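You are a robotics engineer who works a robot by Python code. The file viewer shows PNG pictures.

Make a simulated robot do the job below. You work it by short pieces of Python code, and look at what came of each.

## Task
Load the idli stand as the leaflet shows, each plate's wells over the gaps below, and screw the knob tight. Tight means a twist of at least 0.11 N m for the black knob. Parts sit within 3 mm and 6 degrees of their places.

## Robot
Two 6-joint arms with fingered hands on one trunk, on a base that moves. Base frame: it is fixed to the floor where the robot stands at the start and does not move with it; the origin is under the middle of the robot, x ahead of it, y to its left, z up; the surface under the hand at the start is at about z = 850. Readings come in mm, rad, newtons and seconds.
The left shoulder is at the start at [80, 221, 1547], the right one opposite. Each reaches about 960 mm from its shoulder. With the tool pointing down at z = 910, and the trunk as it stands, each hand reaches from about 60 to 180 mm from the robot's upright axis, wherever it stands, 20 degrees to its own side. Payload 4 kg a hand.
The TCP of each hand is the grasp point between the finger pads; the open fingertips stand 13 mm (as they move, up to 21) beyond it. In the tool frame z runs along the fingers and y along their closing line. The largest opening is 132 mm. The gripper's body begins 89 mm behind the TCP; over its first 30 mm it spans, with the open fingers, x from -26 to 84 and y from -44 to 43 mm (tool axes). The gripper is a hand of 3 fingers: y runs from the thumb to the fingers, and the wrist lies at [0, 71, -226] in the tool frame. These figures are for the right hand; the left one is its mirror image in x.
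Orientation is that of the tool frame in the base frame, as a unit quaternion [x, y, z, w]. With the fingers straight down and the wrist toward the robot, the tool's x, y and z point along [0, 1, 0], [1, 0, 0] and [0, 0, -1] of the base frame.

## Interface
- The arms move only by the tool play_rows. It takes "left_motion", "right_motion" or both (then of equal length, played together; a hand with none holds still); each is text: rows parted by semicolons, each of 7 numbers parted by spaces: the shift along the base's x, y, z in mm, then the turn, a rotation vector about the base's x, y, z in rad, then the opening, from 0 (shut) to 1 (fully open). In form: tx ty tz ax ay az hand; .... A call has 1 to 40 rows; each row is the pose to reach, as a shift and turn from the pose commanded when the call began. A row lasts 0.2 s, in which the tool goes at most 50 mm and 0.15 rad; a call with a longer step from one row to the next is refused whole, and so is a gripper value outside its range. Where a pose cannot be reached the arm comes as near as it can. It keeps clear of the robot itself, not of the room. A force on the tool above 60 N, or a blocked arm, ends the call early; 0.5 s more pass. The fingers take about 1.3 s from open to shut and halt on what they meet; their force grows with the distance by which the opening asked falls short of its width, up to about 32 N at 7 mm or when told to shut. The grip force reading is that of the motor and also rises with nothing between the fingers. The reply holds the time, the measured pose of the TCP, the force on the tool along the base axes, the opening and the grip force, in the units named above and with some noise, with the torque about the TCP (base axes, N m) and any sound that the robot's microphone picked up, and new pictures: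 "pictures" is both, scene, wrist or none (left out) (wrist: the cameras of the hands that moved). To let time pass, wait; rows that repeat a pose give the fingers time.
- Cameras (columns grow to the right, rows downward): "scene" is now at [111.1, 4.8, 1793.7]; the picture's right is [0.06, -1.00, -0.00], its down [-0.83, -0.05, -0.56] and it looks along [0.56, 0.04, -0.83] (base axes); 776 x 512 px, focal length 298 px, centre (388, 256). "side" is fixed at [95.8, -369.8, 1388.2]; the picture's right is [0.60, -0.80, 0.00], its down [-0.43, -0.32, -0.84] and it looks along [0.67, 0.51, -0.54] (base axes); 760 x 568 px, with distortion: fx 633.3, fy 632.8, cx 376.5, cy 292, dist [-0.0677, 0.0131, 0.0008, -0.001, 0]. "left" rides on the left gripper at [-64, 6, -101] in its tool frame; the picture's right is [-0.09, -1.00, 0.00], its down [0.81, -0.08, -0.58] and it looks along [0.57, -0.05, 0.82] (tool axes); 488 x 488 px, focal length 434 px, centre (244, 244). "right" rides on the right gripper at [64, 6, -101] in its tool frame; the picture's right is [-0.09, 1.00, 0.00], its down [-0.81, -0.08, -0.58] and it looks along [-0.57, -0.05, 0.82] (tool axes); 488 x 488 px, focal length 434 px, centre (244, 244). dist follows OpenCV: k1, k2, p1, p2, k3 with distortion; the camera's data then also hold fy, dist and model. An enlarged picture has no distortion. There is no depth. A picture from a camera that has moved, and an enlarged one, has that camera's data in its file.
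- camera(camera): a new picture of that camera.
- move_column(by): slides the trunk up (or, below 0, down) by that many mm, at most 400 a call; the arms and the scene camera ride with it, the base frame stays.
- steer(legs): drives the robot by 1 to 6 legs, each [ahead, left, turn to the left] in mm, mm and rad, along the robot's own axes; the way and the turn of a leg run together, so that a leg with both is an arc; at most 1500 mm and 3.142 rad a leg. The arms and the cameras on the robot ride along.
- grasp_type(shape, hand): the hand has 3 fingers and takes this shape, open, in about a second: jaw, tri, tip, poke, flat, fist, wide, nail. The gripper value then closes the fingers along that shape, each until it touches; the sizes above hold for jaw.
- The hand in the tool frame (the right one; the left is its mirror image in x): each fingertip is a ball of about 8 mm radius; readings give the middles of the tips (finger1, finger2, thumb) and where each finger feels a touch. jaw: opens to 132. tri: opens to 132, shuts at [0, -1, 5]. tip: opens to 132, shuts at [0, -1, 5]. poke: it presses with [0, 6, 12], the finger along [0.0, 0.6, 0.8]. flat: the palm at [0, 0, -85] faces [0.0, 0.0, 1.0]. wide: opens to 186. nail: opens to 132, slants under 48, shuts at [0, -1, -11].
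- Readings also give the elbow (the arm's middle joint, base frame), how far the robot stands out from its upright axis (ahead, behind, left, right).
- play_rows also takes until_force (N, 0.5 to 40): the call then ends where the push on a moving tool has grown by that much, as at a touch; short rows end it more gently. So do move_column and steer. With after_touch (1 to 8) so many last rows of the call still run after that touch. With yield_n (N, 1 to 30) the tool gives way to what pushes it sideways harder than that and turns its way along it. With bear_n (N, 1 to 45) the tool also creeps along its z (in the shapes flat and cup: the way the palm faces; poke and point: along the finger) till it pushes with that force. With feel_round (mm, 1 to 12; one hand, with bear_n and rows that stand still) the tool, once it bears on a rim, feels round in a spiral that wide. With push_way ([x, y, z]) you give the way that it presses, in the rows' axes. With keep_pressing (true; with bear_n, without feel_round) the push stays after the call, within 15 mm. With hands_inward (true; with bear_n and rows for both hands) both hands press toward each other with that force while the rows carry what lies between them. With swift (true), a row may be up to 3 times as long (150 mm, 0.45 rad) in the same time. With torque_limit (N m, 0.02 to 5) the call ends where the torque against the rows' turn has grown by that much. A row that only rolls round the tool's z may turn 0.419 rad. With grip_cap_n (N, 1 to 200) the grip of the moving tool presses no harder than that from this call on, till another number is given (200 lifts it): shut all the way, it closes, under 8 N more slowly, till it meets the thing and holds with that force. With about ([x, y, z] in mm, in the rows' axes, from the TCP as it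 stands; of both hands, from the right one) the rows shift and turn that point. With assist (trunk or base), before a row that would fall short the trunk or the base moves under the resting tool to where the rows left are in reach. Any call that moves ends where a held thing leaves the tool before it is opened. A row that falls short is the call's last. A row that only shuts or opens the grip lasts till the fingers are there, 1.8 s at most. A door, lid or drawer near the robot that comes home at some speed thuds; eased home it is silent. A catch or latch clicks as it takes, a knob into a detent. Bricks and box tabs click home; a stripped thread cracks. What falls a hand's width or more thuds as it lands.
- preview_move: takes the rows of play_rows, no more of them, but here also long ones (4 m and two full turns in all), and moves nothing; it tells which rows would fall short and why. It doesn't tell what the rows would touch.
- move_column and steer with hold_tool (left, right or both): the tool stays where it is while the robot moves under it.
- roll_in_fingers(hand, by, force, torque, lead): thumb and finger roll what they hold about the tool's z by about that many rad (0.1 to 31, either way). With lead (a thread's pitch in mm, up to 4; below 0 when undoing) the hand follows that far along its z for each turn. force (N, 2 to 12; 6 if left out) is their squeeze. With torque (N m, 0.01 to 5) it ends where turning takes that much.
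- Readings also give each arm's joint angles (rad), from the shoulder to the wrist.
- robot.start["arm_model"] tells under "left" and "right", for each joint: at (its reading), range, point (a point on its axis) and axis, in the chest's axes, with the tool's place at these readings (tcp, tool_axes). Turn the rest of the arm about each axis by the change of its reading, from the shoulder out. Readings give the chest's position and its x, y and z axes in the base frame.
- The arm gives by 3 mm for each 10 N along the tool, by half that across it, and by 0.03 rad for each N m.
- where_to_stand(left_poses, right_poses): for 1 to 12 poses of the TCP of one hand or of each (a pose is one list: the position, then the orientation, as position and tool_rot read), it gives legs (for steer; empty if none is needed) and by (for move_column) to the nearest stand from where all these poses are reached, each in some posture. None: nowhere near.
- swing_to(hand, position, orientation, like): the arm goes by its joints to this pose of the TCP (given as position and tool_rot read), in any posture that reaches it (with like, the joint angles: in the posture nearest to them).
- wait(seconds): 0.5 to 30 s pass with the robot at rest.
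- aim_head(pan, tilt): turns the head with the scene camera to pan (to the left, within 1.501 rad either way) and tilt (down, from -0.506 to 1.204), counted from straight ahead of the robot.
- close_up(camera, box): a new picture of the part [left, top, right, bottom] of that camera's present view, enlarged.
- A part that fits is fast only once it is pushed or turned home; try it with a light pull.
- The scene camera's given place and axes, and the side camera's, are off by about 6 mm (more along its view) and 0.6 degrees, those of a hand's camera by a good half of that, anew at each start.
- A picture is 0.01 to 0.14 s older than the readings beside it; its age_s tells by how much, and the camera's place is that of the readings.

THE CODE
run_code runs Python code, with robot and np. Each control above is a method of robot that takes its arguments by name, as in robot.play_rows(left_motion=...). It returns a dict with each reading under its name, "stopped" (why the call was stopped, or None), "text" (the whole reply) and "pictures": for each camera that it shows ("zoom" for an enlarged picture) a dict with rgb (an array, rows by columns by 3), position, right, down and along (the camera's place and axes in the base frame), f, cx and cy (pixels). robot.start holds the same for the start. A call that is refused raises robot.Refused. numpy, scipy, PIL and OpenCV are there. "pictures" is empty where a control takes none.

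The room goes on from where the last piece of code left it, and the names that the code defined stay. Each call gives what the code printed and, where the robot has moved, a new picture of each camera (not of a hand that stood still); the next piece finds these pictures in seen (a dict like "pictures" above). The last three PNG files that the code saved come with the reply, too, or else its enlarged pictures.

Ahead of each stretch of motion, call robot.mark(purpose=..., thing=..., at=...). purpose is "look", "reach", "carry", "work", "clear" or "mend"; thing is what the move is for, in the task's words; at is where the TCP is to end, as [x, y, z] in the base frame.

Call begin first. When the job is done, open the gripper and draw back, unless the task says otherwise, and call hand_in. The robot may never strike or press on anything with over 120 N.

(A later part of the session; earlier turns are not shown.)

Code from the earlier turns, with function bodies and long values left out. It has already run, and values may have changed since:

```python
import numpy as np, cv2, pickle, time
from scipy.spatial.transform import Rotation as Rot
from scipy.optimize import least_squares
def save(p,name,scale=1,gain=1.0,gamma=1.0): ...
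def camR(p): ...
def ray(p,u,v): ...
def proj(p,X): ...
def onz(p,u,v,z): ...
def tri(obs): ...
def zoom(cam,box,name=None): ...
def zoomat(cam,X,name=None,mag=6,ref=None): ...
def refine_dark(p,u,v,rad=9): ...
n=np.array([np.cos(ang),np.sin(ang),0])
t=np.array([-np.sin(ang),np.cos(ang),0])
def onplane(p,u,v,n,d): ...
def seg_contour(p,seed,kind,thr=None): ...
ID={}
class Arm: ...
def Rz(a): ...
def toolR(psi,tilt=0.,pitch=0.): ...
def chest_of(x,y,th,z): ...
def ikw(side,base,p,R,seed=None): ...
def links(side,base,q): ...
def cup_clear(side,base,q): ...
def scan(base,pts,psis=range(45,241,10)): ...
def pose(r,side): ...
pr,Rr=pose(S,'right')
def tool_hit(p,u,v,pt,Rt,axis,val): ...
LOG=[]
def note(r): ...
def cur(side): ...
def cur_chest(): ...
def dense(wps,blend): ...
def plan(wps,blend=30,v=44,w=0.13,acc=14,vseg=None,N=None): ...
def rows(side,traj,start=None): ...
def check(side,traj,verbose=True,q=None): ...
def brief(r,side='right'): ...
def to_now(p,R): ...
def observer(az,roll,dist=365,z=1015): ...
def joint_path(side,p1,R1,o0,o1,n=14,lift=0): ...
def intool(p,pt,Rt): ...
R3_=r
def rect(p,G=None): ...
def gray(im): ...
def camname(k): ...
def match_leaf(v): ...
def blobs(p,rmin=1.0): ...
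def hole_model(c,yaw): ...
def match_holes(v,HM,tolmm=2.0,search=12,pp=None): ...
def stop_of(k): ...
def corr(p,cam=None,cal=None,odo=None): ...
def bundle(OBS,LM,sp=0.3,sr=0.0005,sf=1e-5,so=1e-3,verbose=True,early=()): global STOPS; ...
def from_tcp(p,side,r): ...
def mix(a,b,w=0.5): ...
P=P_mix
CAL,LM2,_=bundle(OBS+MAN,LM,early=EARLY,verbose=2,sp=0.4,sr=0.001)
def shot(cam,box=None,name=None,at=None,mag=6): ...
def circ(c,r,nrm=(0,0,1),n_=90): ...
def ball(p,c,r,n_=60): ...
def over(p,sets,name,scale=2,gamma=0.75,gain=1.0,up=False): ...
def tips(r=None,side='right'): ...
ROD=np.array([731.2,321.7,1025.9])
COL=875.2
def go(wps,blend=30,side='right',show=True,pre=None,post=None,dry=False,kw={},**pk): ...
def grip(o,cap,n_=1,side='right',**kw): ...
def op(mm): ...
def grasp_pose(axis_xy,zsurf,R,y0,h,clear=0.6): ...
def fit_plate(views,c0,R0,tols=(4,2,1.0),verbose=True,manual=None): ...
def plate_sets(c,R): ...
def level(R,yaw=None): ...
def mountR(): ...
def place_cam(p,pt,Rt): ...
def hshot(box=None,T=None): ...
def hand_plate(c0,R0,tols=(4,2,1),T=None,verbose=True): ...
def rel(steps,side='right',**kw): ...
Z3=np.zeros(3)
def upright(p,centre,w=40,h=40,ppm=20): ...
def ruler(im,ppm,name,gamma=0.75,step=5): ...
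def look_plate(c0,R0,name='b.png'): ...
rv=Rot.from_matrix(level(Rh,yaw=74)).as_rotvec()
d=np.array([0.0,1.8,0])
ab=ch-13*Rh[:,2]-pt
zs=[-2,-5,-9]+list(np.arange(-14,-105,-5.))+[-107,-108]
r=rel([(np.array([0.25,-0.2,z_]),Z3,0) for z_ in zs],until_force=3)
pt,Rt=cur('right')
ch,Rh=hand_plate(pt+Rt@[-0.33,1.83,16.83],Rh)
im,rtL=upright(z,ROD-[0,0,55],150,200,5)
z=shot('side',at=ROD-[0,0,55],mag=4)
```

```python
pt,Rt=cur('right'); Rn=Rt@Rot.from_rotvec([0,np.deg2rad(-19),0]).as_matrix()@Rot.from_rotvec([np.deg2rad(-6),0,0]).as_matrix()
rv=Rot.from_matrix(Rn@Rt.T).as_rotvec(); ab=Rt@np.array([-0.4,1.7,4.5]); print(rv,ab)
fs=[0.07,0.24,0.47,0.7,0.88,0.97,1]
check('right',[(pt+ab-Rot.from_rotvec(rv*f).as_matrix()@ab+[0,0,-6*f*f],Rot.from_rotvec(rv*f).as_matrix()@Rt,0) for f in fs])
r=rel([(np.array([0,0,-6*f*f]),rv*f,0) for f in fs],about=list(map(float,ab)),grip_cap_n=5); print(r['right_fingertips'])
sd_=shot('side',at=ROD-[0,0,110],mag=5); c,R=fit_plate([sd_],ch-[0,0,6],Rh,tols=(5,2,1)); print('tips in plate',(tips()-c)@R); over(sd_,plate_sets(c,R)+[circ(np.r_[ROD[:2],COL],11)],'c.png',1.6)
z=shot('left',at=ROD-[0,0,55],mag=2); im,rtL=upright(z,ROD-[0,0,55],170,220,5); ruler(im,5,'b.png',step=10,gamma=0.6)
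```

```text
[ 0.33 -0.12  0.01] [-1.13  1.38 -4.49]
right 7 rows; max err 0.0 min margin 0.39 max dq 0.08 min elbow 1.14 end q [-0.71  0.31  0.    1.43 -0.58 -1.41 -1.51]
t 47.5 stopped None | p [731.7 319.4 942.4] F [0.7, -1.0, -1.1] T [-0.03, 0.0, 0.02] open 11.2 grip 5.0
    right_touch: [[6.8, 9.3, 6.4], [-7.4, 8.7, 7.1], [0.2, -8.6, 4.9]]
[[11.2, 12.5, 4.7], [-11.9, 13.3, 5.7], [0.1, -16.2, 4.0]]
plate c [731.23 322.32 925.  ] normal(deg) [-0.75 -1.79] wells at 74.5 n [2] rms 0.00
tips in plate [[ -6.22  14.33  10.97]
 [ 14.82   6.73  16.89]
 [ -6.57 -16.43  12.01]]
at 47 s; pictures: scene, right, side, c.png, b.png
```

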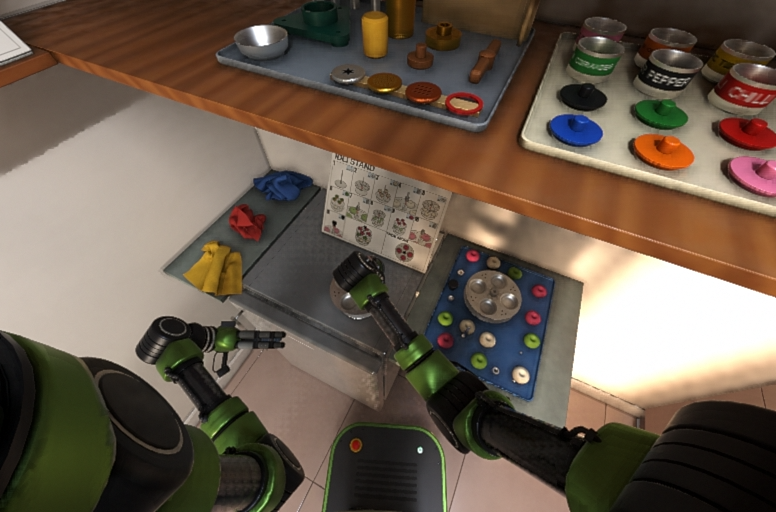

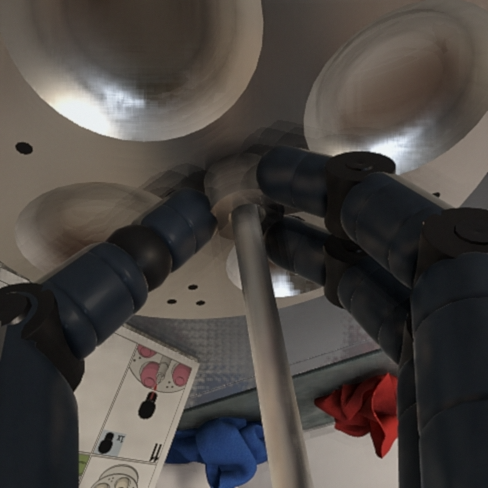

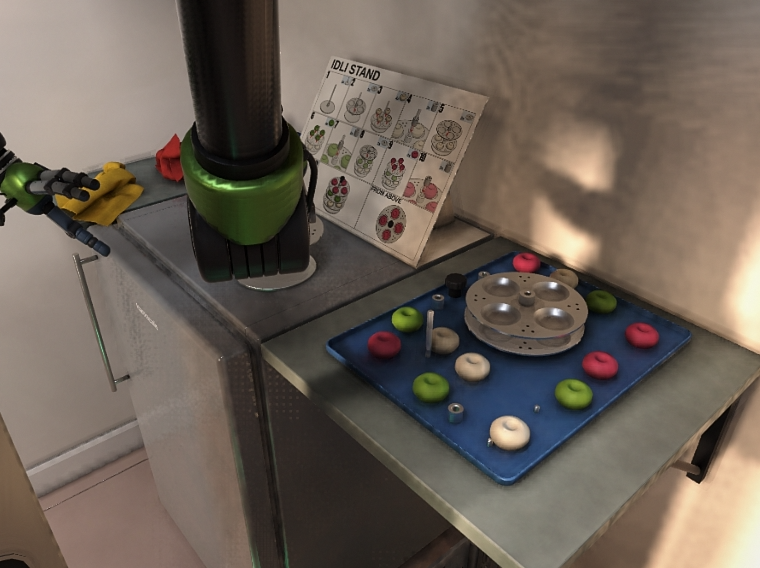

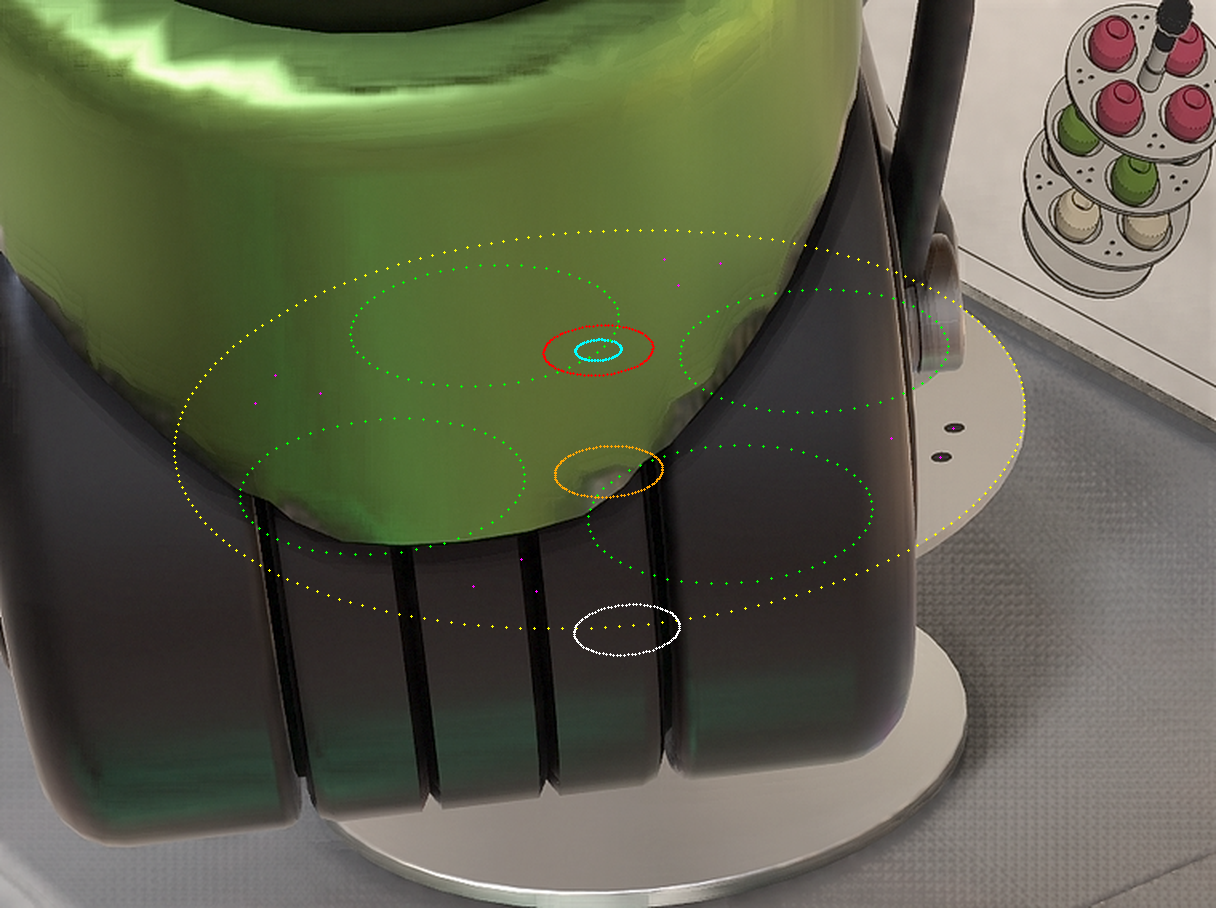

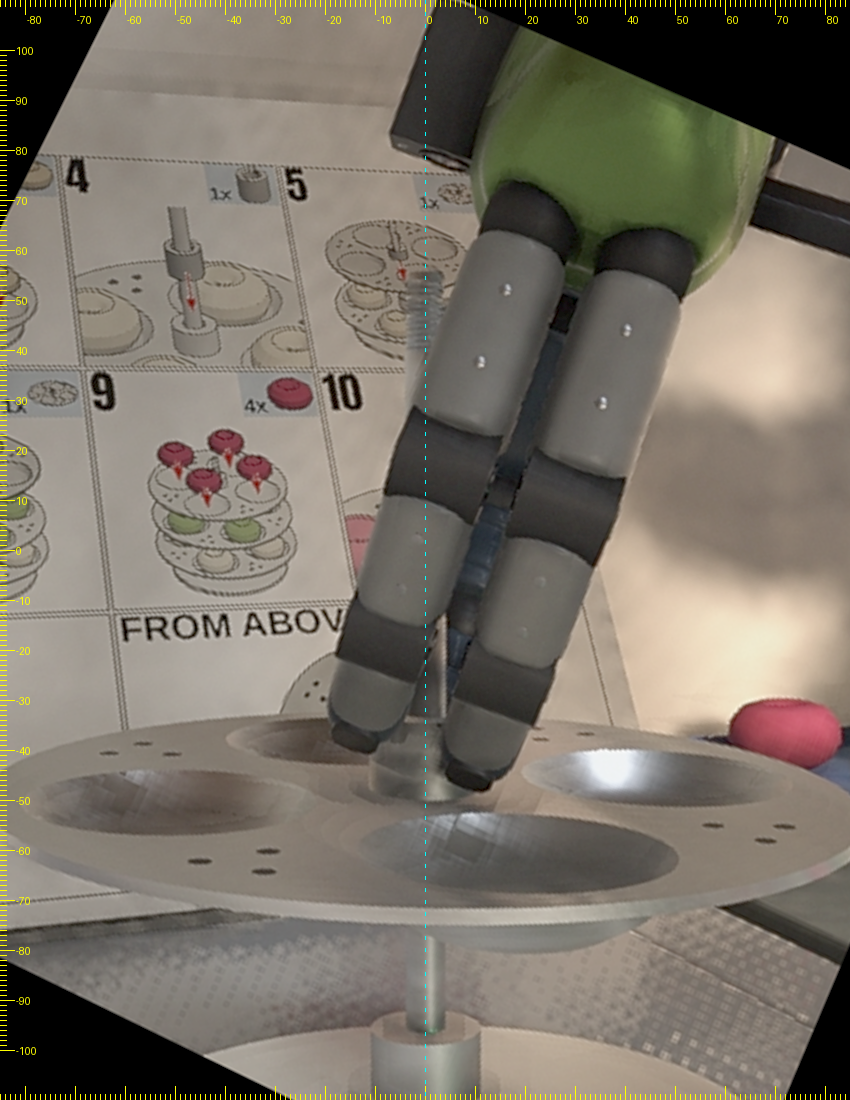

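```python
ch,Rh=hand_plate(c,R); pt,Rt=cur('right'); print(ch[2]-888.2)
zs=[-2,-6,-11,-16,-21,-26,-30,-33,-35,-36.5,-37.5]
r=rel([(np.array([0,0.3,z_]),Z3,0) for z_ in zs],until_force=2.2); print(r['right_fingertips'])
ch,Rh=hand_plate(ch+cur('right')[0]-pt,Rh)
z=shot('left',at=ROD-[0,0,65],mag=1.8); im,rtL=upright(z,ROD-[0,0,65],190,220,5); ruler(im,5,'b.png',step=10,gamma=0.6)
```

```text
plate c [729.74 322.4  925.55] normal(deg) [-1.88  0.59] wells at 73.7 n [1, 1, 3, 0] rms 0.08
37.34674817055668
t 50.4 stopped stopped in row 11 (right hand): the force on the tool changed by as much as was asked; the commanded pose now lies on the row's line, as far along as the tool got | p [730.5 320.1 906.8] F [1.1, 0.1, 0.5] T [0.0, 0.0, -0.06] open 11.1 grip 5.4
    right_touch: [[6.9, 9.5, 6.3], [-7.0, 8.9, 7.7], [-0.4, -9.1, 4.9]]
[[11.2, 12.5, 4.7], [-12.0, 12.7, 5.1], [0.0, -16.0, 4.8]]
plate c [728.62 323.12 889.83] normal(deg) [-0.62  1.03] wells at 73.8 n [1, 1, 3, 0] rms 0.07
at 50 s; pictures: scene, right, side, b.png
```

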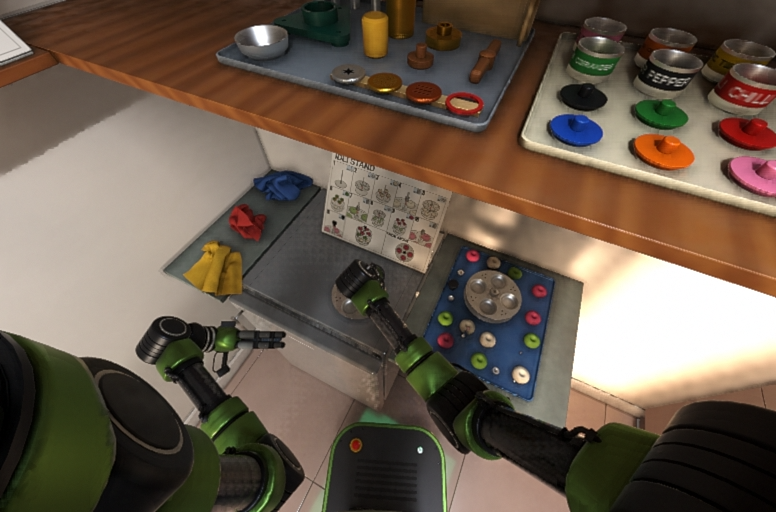

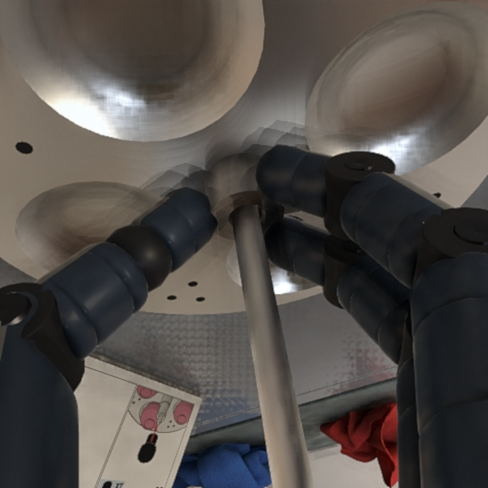

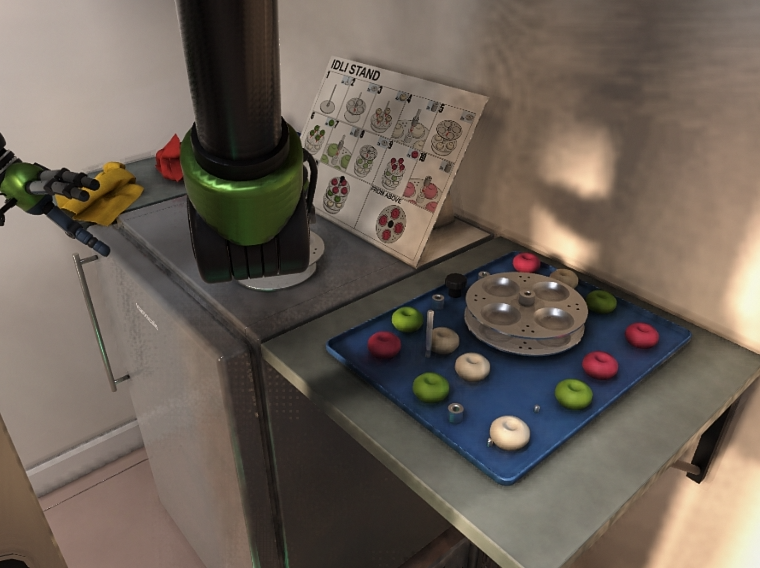

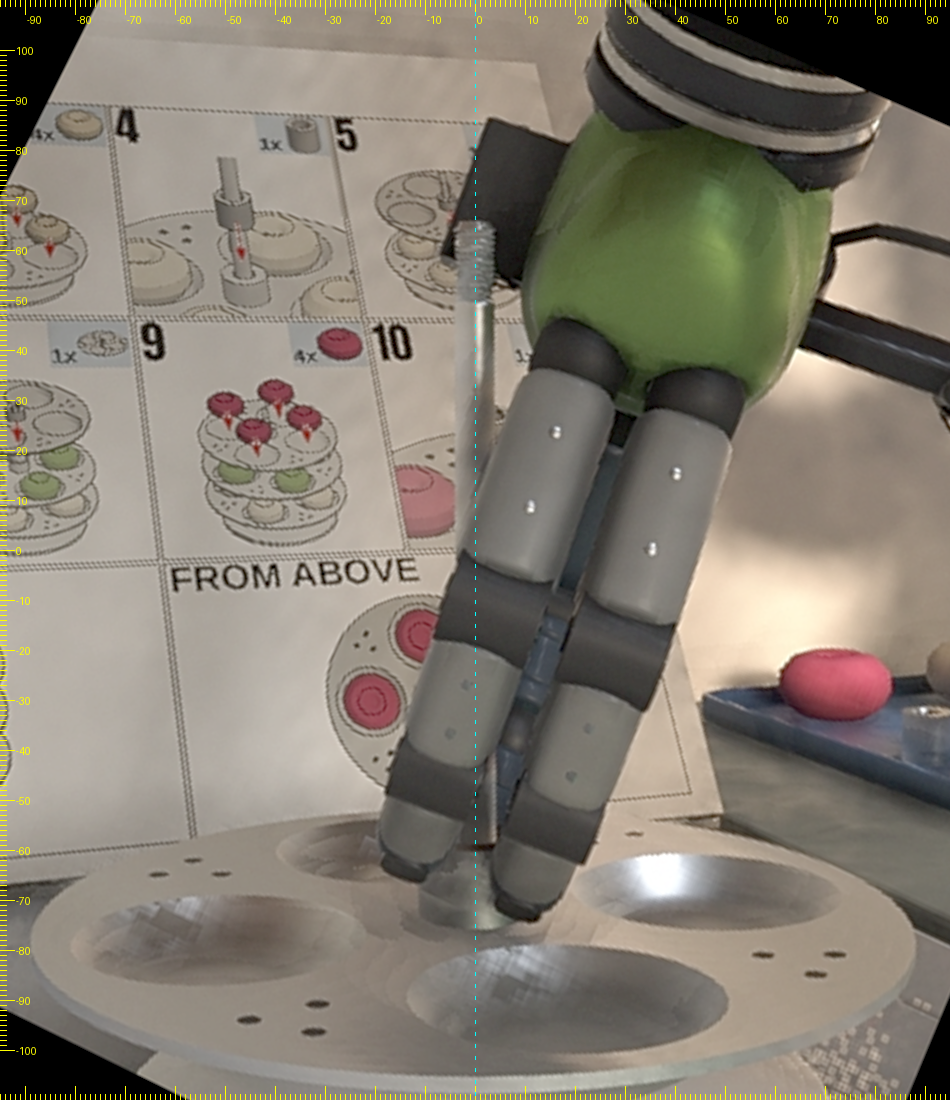

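```python
idl=r'''
def profile(a,b,e,nn=25):
    t=np.linspace(-np.pi/2,np.pi/2,nn); return a*np.abs(np.cos(t))**(2/e), b*np.sign(t)*np.abs(np.sin(t))**(2/e)
def idli_pts(c,sh,nz=(0,0,1)):
    r,z=profile(*sh); nz=np.array(nz,float); nz/=np.linalg.norm(nz)
    U=circ([0,0,0],1,nz,72); return (np.array(c)+r[:,None,None]*U[None]+z[:,None,None]*nz).reshape(-1,3)
ANG=np.linspace(0,2*np.pi,72,endpoint=False); DIRS=np.stack([np.cos(ANG),np.sin(ANG)],1)
def support(p,X):
    uv=proj(p,X); S_=uv@DIRS.T; i=S_.argmax(0); return S_[i,np.arange(72)],uv[i]
def edges(p,X,rng_mm=2.5):
    s,uv=support(p,X); sc=p['f']/((X.mean(0)-p['position'])@p['along']); t=np.arange(-rng_mm*sc,rng_mm*sc,0.25)
    im=cv2.GaussianBlur(np.asarray(p['rgb']).astype(np.float32),(0,0),0.8); im=np.sqrt(im+2)
    Q=(uv[:,None]+t[None,:,None]*DIRS[:,None]-0.5).astype(np.float32)
    V=cv2.remap(im,Q[...,0],Q[...,1],cv2.INTER_LINEAR,borderMode=cv2.BORDER_REPLICATE); g=np.linalg.norm(V[:,4:]-V[:,:-4],axis=2)
    j=g.argmax(1); w=g.max(1); Hh_,W=im.shape[:2]
    ok=(j>0)&(j<g.shape[1]-1)&(uv[:,0]>3)&(uv[:,0]<W-3)&(uv[:,1]>3)&(uv[:,1]<Hh_-3)&(w>0.25)
    return s+t[j+2],ok,sc
def fit_idli(views,c0,sh,free='xy',rngs=(5,2.5,1.2),verbose=True):
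    x=np.r_[c0,sh,0,0].astype(float); idx={'xy':[0,1],'xyz':[0,1,2],'all':[0,1,2,3,4,5],'tilt':[0,1,2,6,7]}[free]
    mk=lambda x: idli_pts(x[:3],x[3:6],(x[6]/30,x[7]/30,1))
    for g in rngs:
        E=[edges(p,mk(x),g) for p in views]
        def res(v):
            y=x.copy(); y[idx]=v; X=mk(y); return np.concatenate([((support(p,X)[0]-e)/sc)[ok] for p,(e,ok,sc) in zip(views,E)])
        s=least_squares(res,x[idx],loss='cauchy',f_scale=g/6,diff_step=None,jac='3-point',x_scale=1.0); x[idx]=s.x
    if verbose: print('idli',x[:3],x[3:6] if free=='all' else '',np.rad2deg(x[6:]/30) if free=='tilt' else '','inl',int((np.abs(s.fun)<0.4).sum()),'of',72*len(views),'med %.2f'%np.median(np.abs(s.fun)))
    return x
'''
open('idl.py','w').write(idl); exec(idl)
SH=np.array([22.5,14,2.3])
ID2={}
for k in ('G1','R1','R4','R3','G3'):
    c0=np.r_[ID[k][:2]+[11,-3],867.5]
    vs=[shot('side',at=c0),shot('scene',at=c0)]
    if k in('R4',): vs.append(shot('left',at=c0))
    print(k,end=' '); x=fit_idli(vs,c0,SH,'xy',rngs=(8,4)); print(k,end=' '); x=fit_idli(vs,x[:3],SH,'all',rngs=(3,2,1.2))
    if k=='R4': im,_=upright(vs[2],x[:3],60,40,16); ruler(im,16,'a.png')
    if k=='R1': over(vs[0],[support(vs[0],idli_pts(x[:3],x[3:6]))[1] if False else idli_pts(x[:3],x[3:6])[::7]],'b.png',1.5)
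```

```text
G1 idli [720.74  43.   867.5 ]   inl 95 of 144 med 0.28
G1 idli [721.21  43.12 866.64] [22.75 14.52  2.3 ]  inl 130 of 144 med 0.12
R1 idli [651.65  33.94 867.5 ]   inl 79 of 144 med 0.28
R1 idli [652.1   34.08 866.53] [22.82 14.49  2.27]  inl 126 of 144 med 0.16
R4 idli [976.44 -22.42 867.5 ]   inl 128 of 216 med 0.29
R4 idli [976.59 -22.51 867.16] [22.79 14.54  2.21]  inl 145 of 216 med 0.27
R3 idli [ 885.47 -243.44  867.5 ]   inl 103 of 144 med 0.23
R3 idli [ 886.09 -243.52  866.77] [22.87 15.26  2.07]  inl 124 of 144 med 0.16
G3 idli [ 710.15 -213.27  867.5 ]   inl 97 of 144 med 0.23
G3 idli [ 710.65 -213.35  866.71] [22.76 14.68  2.16]  inl 132 of 144 med 0.14
at 50 s; pictures: b.png, a.png
```

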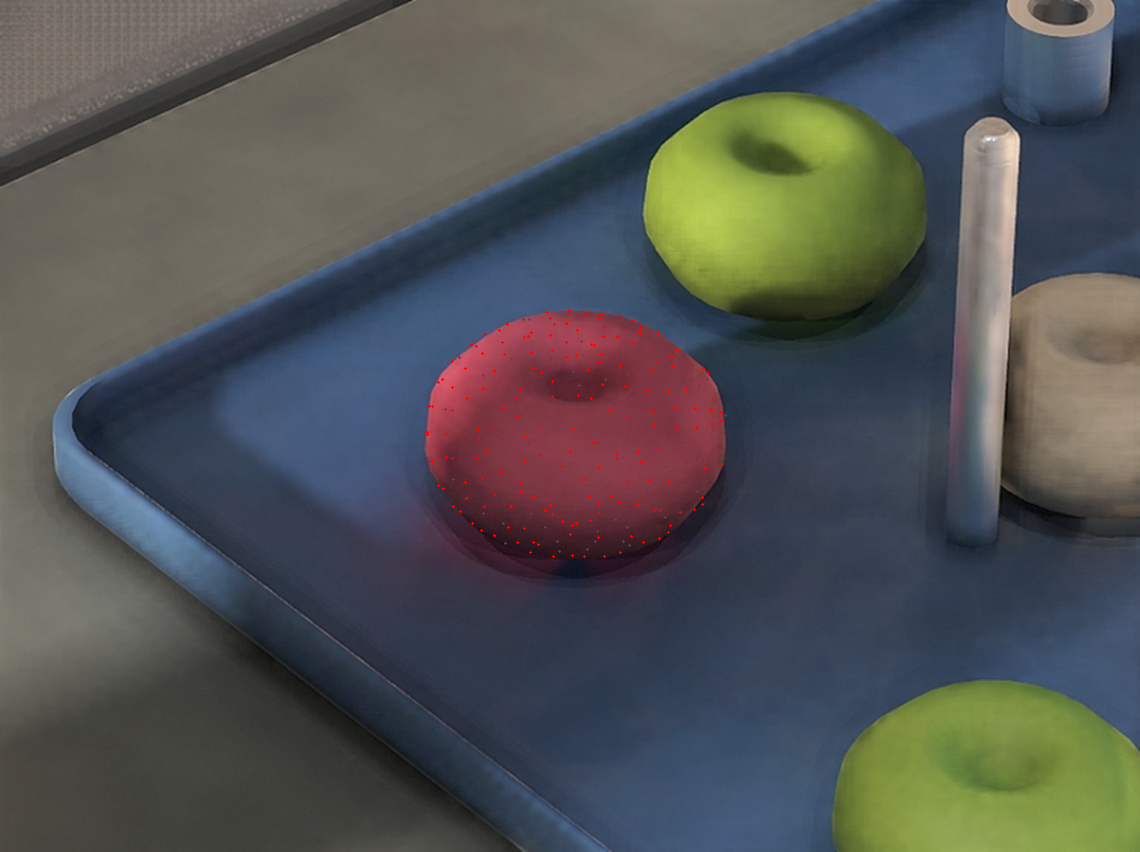

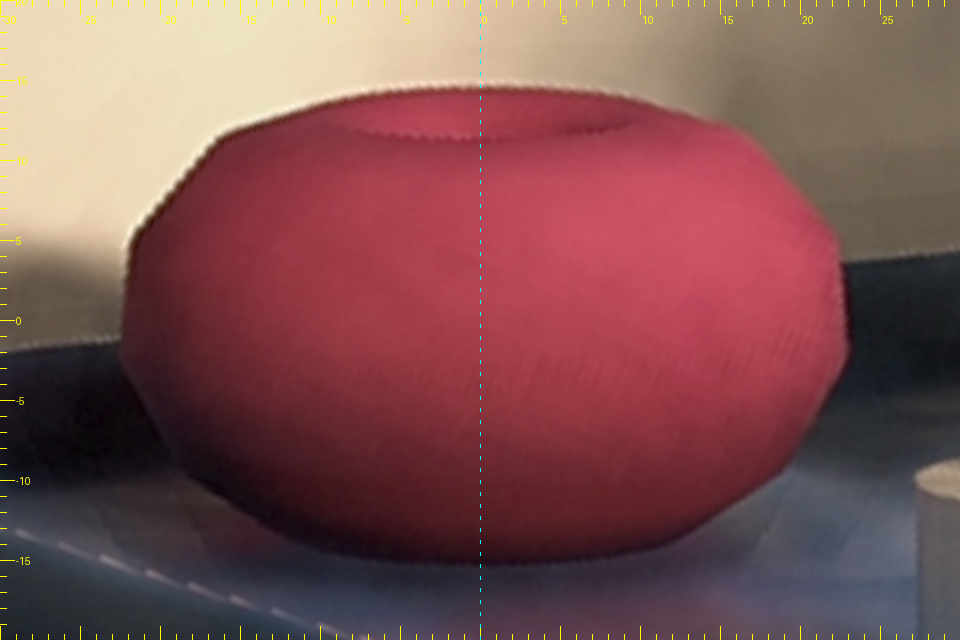

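```python
idl=idl.replace("""    t=np.linspace(-np.pi/2,np.pi/2,nn); return a*np.abs(np.cos(t))**(2/e), b*np.sign(t)*np.abs(np.sin(t))**(2/e)""","""    return np.array([12,19,22.7,22.2,16.5,9])*a/22.7, np.array([-13.2,-8.6,-1.5,5.2,11.4,13.3])*b/13.25""")
open('idl.py','w').write(idl); exec(idl); SH=np.array([22.7,13.25,2])
for k in ID:
    c0=np.r_[ID[k][:2]+[11,-3.5],866.7]
    vs=[shot('side',at=c0),shot('scene',at=c0)]
    x=fit_idli(vs,c0,SH,'xy',rngs=(7,3),verbose=False); print(k,end=' '); x=fit_idli(vs,x[:3],SH,'xyz',rngs=(2,1.2)); ID2[k]=x[:3]
    if k=='C3': print('  ',end=''); fit_idli(vs,x[:3],SH,'tilt',rngs=(2,1.2))
sc6=shot('scene',at=[640,-140,865],mag=6); sd6=shot('side',at=[630,-140,865],mag=6)
over(sc6,[idli_pts(ID2['C3'],SH)[::3],idli_pts(ID2['C2'],SH)[::3]],'a.png',2); over(sd6,[idli_pts(ID2['C3'],SH)[::3]],'b.png',1.6)
```

```text
G1 idli [721.05  43.17 866.17]   inl 140 of 144 med 0.10
R1 idli [651.9   34.07 866.17]   inl 136 of 144 med 0.07
G2 idli [615.58 -64.96 866.13]   inl 133 of 144 med 0.08
C1 idli [708.25 -24.44 866.16]   inl 122 of 144 med 0.10
C2 idli [682.28 -86.07 866.09]   inl 137 of 144 med 0.08
C3 idli [ 603.16 -180.05  866.09]   inl 128 of 144 med 0.11
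  idli [ 603.18 -180.04  866.01]  [-1.28  0.23] inl 132 of 144 med 0.09
G3 idli [ 710.61 -213.28  865.95]   inl 127 of 144 med 0.10
R2 idli [ 785.56 -219.69  866.06]   inl 130 of 144 med 0.09
R3 idli [ 886.01 -243.45  866.13]   inl 133 of 144 med 0.11
R4 idli [977.28 -22.27 866.07]   inl 127 of 144 med 0.13
C4 idli [963.18 -94.14 866.05]   inl 112 of 144 med 0.11
G4 idli [ 935.94 -165.72  866.02]   inl 131 of 144 med 0.10
at 50 s; pictures: a.png, b.png
```

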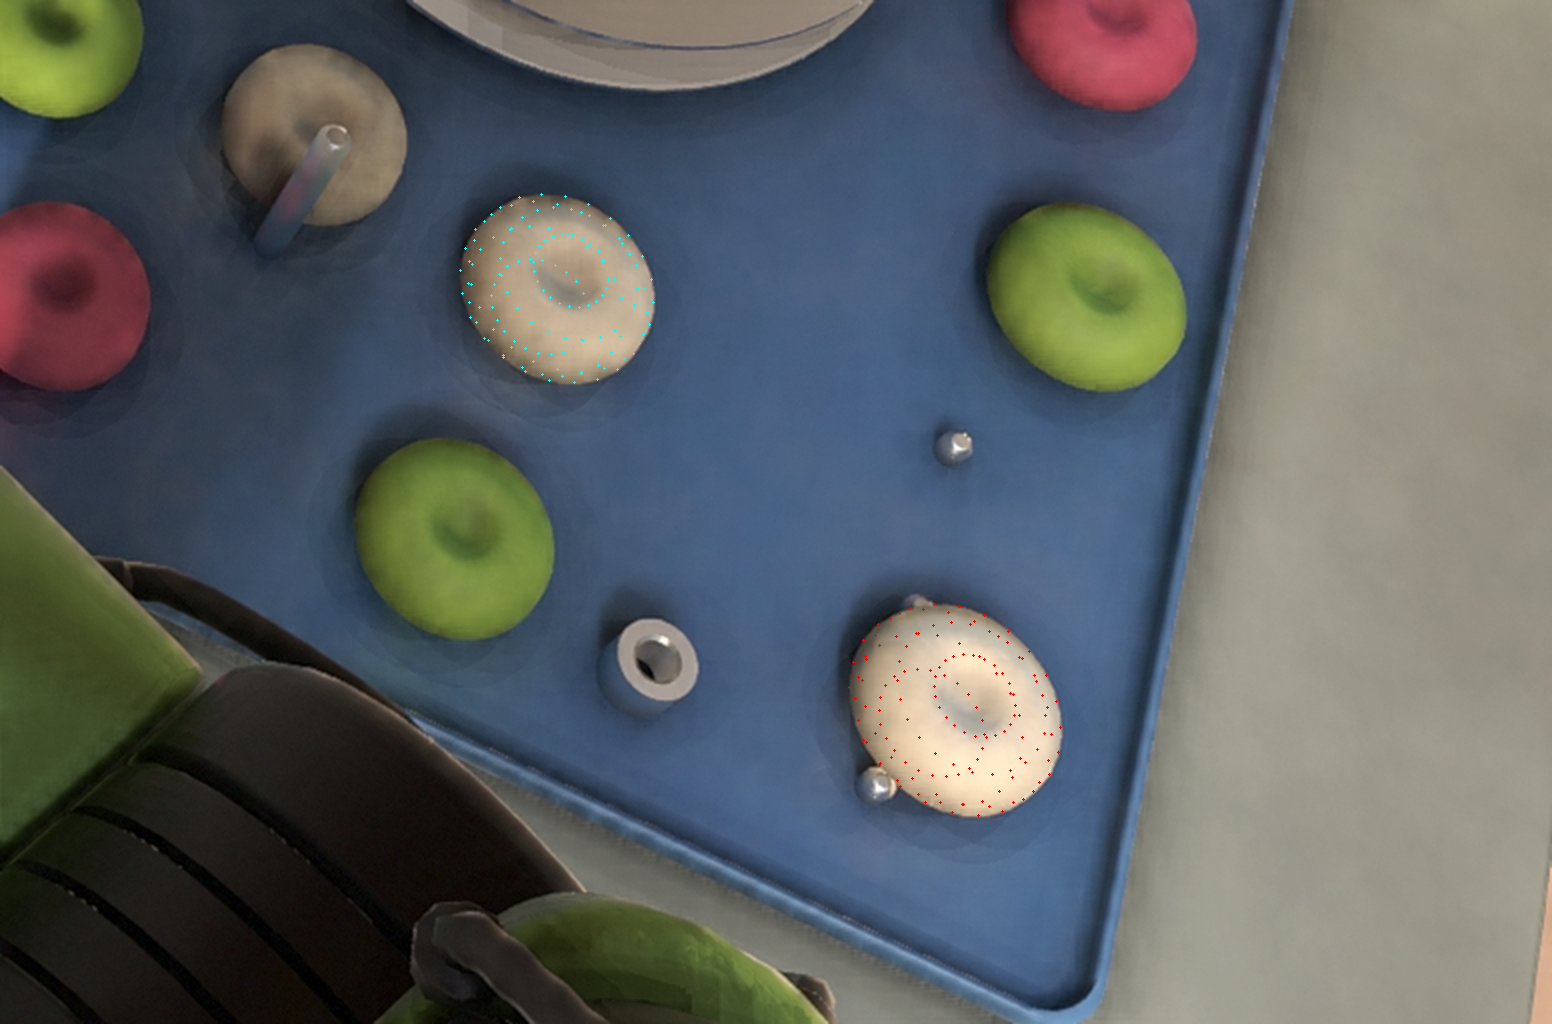

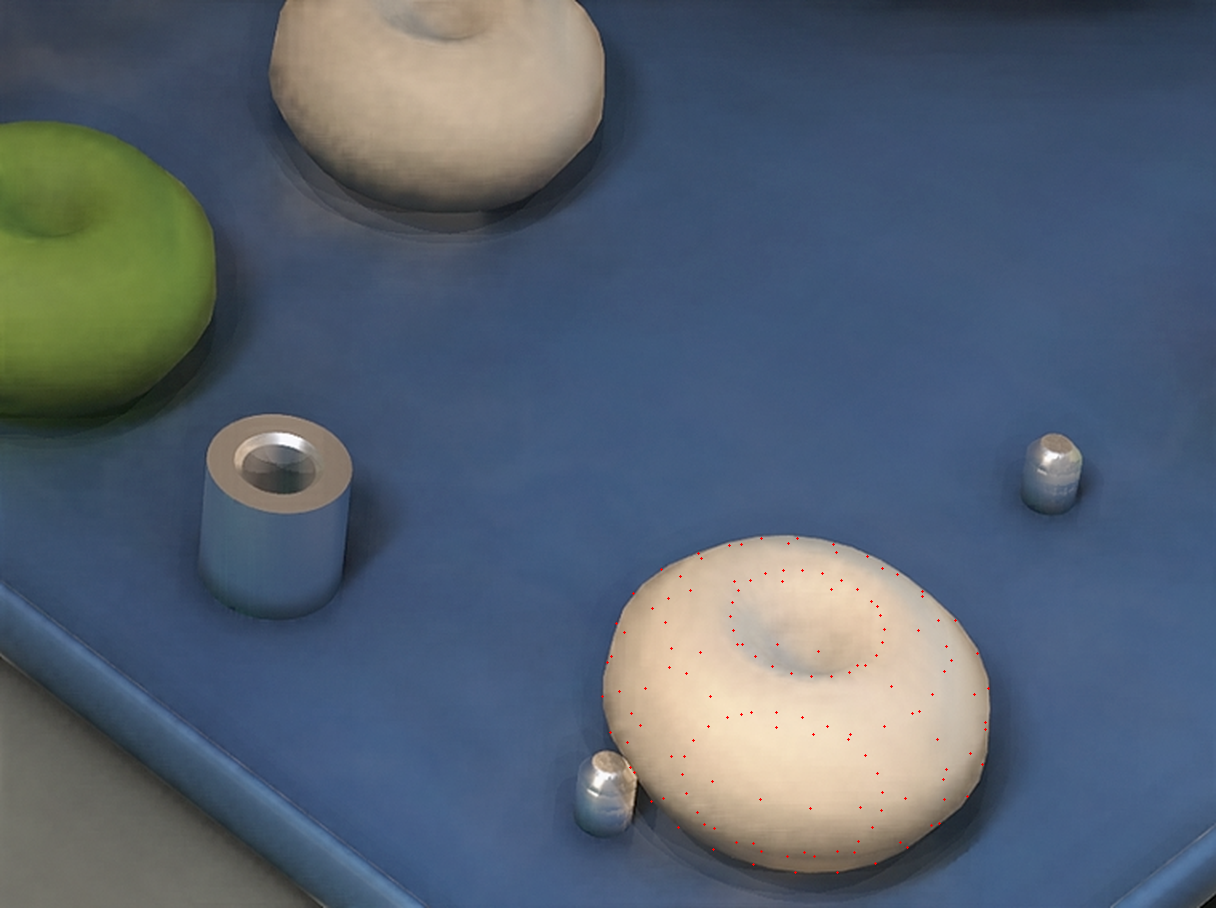

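```python
PIN={'p2':tri([(sd6,607/1.6,762/1.6),(sc6,881/2,779/2)])[0],'p3':onz(sc6,922/2,602/2,863),'p1':tri([(sd6,1056/1.6,444/1.6),(sc6,962/2,440/2)])[0],'tall':onz(sc6,335/2,134/2,926.5)}
SP={'C':tri([(sd6,279/1.6,464/1.6),(sc6,659/2,659/2)])[0]}
print(PIN,SP)
for k,pk in (('C3','p2'),('C3','p3'),('C1','tall')):
    d=PIN[pk]-ID2[k]; print(k,pk,np.linalg.norm(d[:2]),np.rad2deg(np.arctan2(d[1],d[0])))
TRAY=852.9; IOFF=np.array([0,1.25,4.7])
def idli_grasp(k,psi,tilt=0,h=18.0):
    R=toolR(psi,tilt); return np.r_[ID2[k][:2],TRAY+h]-R@IOFF,R
def hv(az): return np.array([np.cos(np.deg2rad(az)),np.sin(np.deg2rad(az)),0])
def slerp(A,B,f): return Rot.from_rotvec(f*Rot.from_matrix(B@A.T).as_rotvec()).as_matrix()@A
UP=np.array([0,0,1.])
pt,Rt=cur('right'); Gp,Gr=idli_grasp('C2',160)
pre=[(pt+UP*dz,Rt,op(o)) for dz,o in [(0,14),(0.3,20),(1.5,27),(4,34)]]
w0=(pt+UP*4,Rt,op(34))
wps=[w0,(pt+UP*26+hv(236)*12,Rt,op(50)),(pt+UP*55+hv(240)*70,slerp(Rt,Gr,0.15),op(62)),(Gp+UP*90+[0,30,0],Gr,op(62)),(Gp+UP*30,Gr,op(62)),(Gp,Gr,op(62))]
tr=pre+plan(wps,blend=[12,(30,60),(90,35),15],vseg=[44,44,44,30,14]); check('right',tr); print(np.array([t_[0] for t_ in tr]).round(0))
```

```text
{'p2': array([ 584.91, -164.98,  862.2 ]), 'p3': array([ 627.39, -174.4 ,  863.  ]), 'p1': array([ 668.73, -184.34,  862.44]), 'tall': array([683.37, -17.93, 926.5 ])} {'C': array([ 597.13, -111.66,  871.49])}
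C3 p2 23.66649802146976 140.44733403398263
C3 p3 24.884955340323923 13.135124874343969
C1 tall 25.711081935819408 165.34439646538303
right 21 rows; max err 0.0 min margin 0.37 max dq 0.13 min elbow 1.33 end q [ 0.07 -0.26  0.    1.89 -0.33 -1.01 -2.61]
[[730. 320. 907.]
 [730. 320. 907.]
 [730. 320. 908.]
 [730. 320. 911.]
 [728. 317. 918.]
 [721. 306. 935.]
 [709. 283. 948.]
 [698. 251. 959.]
 [694. 209. 962.]
 [692. 166. 963.]
 [690. 124. 963.]
 [689.  82. 964.]
 [687.  39. 964.]
 [686.  -2. 964.]
 [684. -34. 959.]
 [684. -60. 948.]
 [683. -75. 929.]
 [683. -83. 911.]
 [683. -86. 897.]
 [683. -86. 884.]
 [683. -86. 876.]]
at 50 s; pictures: none, as the robot has not moved
```

```python
zA=shot('side',[465,200,592,295]); pA,RA=pose(R3_,'right')
print('w47 f1 knuckle',tool_hit(zA,440/1.6,458/1.6,pA,RA,0,22),'distal',tool_hit(zA,415/1.6,607/1.6,pA,RA,0,21),'thumb distal',tool_hit(zA,920/1.6,400/1.6,pA,RA,0,0),'f1 base',tool_hit(zA,675/1.6,160/1.6,pA,RA,0,12))
zB=shot('side',at=ROD-[0,0,55],mag=4); rB=[l for l in LOG if abs(l['time_s']-45.6)<0.06][0]; pB,RB=pose(rB,'right')
print('w13 thumb knuckle',tool_hit(zB,800/1.6,381/1.6,pB,RB,0,11),'distal',tool_hit(zB,726/1.6,480/1.6,pB,RB,0,0),'base',tool_hit(zB,740/1.6,205/1.6,pB,RB,0,0),'f1 distal',tool_hit(zB,511/1.6,549/1.6,pB,RB,0,21))
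rhc=corr(P['sd_rh'],'side')
print('w132 thumb knuckle',tool_hit(rhc,652/2,792/2,pr,Rr,0,-11),'distal',tool_hit(rhc,562/2,925/2,pr,Rr,0,0),'base',tool_hit(rhc,688/2,548/2,pr,Rr,0,0),'f2 knuckle',tool_hit(rhc,895/2,568/2,pr,Rr,0,-22),'distal',tool_hit(rhc,882/2,655/2,pr,Rr,0,-21))
```

```text
w47 f1 knuckle [ 22.    53.54 -45.89] distal [ 21.    46.38 -13.15] thumb distal [  0.   -40.5  -12.92] f1 base [ 12.    29.24 -85.78]
w13 thumb knuckle [ 11.   -45.24 -42.6 ] distal [  0.   -26.41 -13.09] base [  0.   -34.78 -85.5 ] f1 distal [ 21.    30.4  -10.25]
w132 thumb knuckle [-11.   -56.61 -43.13] distal [  0.   -63.21  -7.56] base [  0.   -28.11 -83.39] f2 knuckle [-22.    55.21 -45.7 ] distal [-21.    67.93 -14.94]
at 50 s; pictures: 325_zoom.png, 327_zoom.png
```

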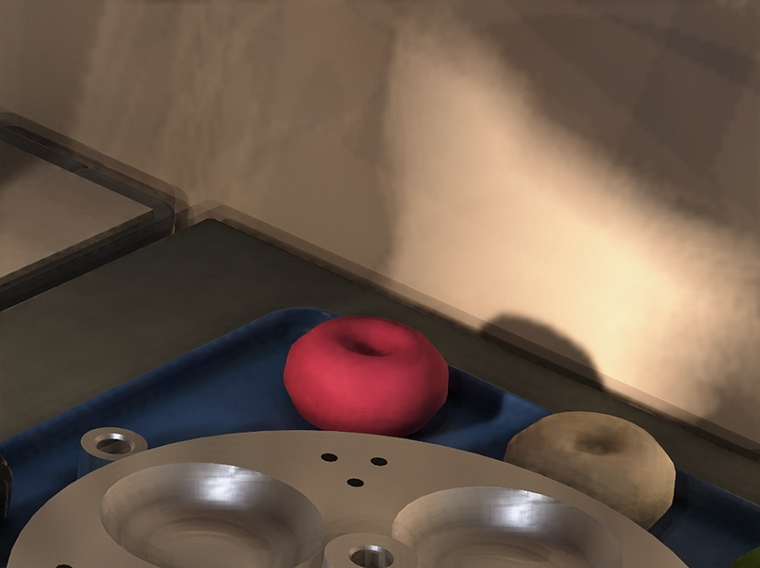

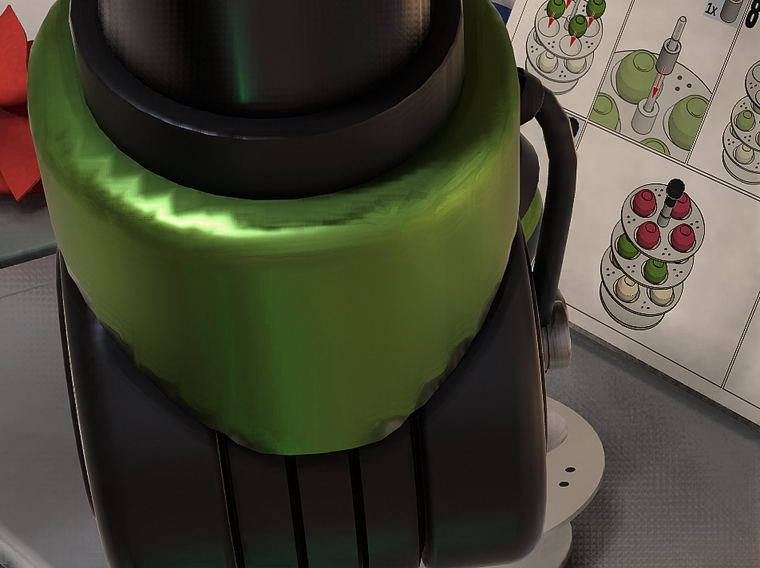

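```python
col=r'''
def hand_spheres(w):
    f=lambda a,b,c: np.interp(w,[13,47,132],[a,b,c])
    S_=[];N=[]
    def cap(A,B,r0,r1,n_,nm):
        for s in np.linspace(0,1,n_): S_.append(np.r_[np.array(A)*(1-s)+np.array(B)*s,r0*(1-s)+r1*s]); N.append(nm)
    for x,nm in ((12,'f1'),(-12,'f2')):
        T=[x,w/2+8,5]; D=[x,f(30,46,70),f(-10,-13,-16)]; K=[x,f(48,54,58),f(-44,-46,-48)]; B=[x,30,-88]
        cap(T,D,8,9,5,nm+'tip'); cap(D,K,9.5,10.5,6,nm); cap(K,B,10.5,10,7,nm)
        for dx in (-3,3): S_.append([x+dx,w/2+11,12,2.5]); N.append(nm+'nail')
    T=[0,-w/2-9,4]; D=[0,-f(26.5,41,70),f(-13,-14,-16)]; K=[0,-f(45,51,60),f(-43,-45,-47)]; B=[0,-33,-85]
    cap(T,D,9,9,5,'thtip'); cap(D,K,10,11.5,6,'th'); cap(K,B,11.5,11,7,'th')
    for dx in (-3,3): S_.append([dx,-w/2-12,12.8,2.7]); N.append('thnail')
    cap([0,-25,-112],[0,17,-115],28,28,5,'body')
    for p in circ([0,-20,-120],32,(0,-.64,.77),24): S_.append(np.r_[p,5]); N.append('strap')
    cap([0,12,-156],[0,35,-183],36,38,3,'flange'); S_.append([0,71,-226,66]); N.append('wrist')
    cap([67,5,-107],[77,6,-121],13,13,2,'cam'); cap([30,-8,-118],[66,-2,-116],8,7,7,'bracket'); cap([-34,-4,-114],[-34,-4,-129],11,11,3,'box')
    return np.array(S_,float),N
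def sd_cyl(X,xy,r,z0,z1):
    a=np.linalg.norm(X[:,:2]-np.array(xy[:2]),axis=1)-r; b=np.maximum(z0-X[:,2],X[:,2]-z1)
    return np.hypot(np.maximum(a,0),np.maximum(b,0))+np.minimum(np.maximum(a,b),0)
def sd_seg(X,A,B):
    d=B-A; t=np.clip((X-A)@d/(d@d),0,1); return np.linalg.norm(X-A-t[:,None]*d,axis=1)
IP=np.array([[0,-13.2],[12,-13.2],[19,-8.6],[22.7,-1.5],[22.2,5.2],[16.5,11.4],[9,13.3],[0,13.3]])
def sd_idli(X,c):
    Y=np.stack([np.linalg.norm(X[:,:2]-c[:2],axis=1),X[:,2]-c[2]],1); d=np.min([sd_seg(Y,IP[i],IP[i+1]) for i in range(7)],0)
    return np.where((Y[:,0]/22)**2+(Y[:,1]/13)**2<1,-d,d)
WORLD={}
def w_idli(k,c): WORLD[k]=lambda X,c=np.array(c): sd_idli(X,c)
def w_cyl(k,xy,r,z0,z1): WORLD[k]=lambda X,xy=np.array(xy): sd_cyl(X,xy,r,z0,z1)
def w_plate(k,xy,z): w_cyl(k,xy,86,z-13,z); w_cyl(k+'hub',xy,11,z,z+15)
def clear(traj,skip=(),held=None,sub=3,show=4,wmin=None):
    best={}
    T=[traj[0]]
    for a,b in zip(traj[:-1],traj[1:]):
        for s in np.linspace(0,1,sub+1)[1:]: T.append((a[0]*(1-s)+b[0]*s,slerp(a[1],b[1],s),a[2]*(1-s)+b[2]*s))
    for i,(p,R,o) in enumerate(T):
        S_,N=hand_spheres(max(o*131.8,wmin or 0))
        if held is not None: S_=np.vstack([S_,held]); N=N+['held']*len(held)
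        X=S_[:,:3]@R.T+p
        for k,f in WORLD.items():
            if k in skip: continue
            d=f(X)-S_[:,3]; j=d.argmin()
            if k not in best or d[j]<best[k][0]: best[k]=(d[j],N[j],round(i/sub,1))
    out=sorted((v[0],k,v[1],v[2]) for k,v in best.items())
    if show: print('   clear:','; '.join('%s-%s %.1f @%s'%(k,nm,d,i) for d,k,nm,i in out[:show]))
    return out
'''
open('col.py','w').write(col); exec(col)
sca=corr(P['sc_all'],'scene')
TC=[onz(sca,236/2,803/2,866),onz(sca,520/2,34/2,866),onz(corr(P['sd_rh'],'side'),1262/2,775/2,866),onz(sca,1100/2,1030/2,866)]; print(TC,[(round(n@x),round(t@x)) for x in TC])
SP['A']=onz(sca,521/2,224/2,871); SP['B']=onz(sca,456/2,411/2,871); KN=tri([(corr(P['sc_tray'],'scene'),378/2,336/2),(corr(P['sd_pl'],'side'),388/2,468/2)])[0]; print(SP,KN)
tw=onz(sca,385/2,2/2,850); print('table back corner',onz(corr(P['sd_pl'],'side'),875/2,14/2,850), n@onz(corr(P['sd_pl'],'side'),875/2,14/2,850))
Lp=np.array([v for k,v in LM2.items() if k[0]=='L']); Lc=Lp.mean(0); Ln=np.linalg.svd(Lp-Lc)[2][2]; Ln*=-np.sign(Ln[0]); print('leaflet',Lc,Ln,np.rad2deg(np.arctan2(-Ln[1],-Ln[0])))
```

```text
[array([607.92, 107.71, 866.  ]), array([1013.28,   19.9 ,  866.  ]), array([ 938.01, -305.11,  866.  ]), array([ 537.21, -211.1 ,  866.  ])] [(569, 240), (984, 244), (982, -90), (571, -87)]
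{'C': array([ 597.13, -111.66,  871.49]), 'A': array([895.58,  14.01, 871.  ]), 'B': array([793.24,  35.97, 871.  ])} [839.17  33.84 882.91]
table back corner [1070.21   71.94  850.  ] 1027.6780661316334
leaflet [992.85 331.29 980.61] [-0.84  0.19  0.5 ] -12.730303970410892
at 50 s; pictures: none, as the robot has not moved
```

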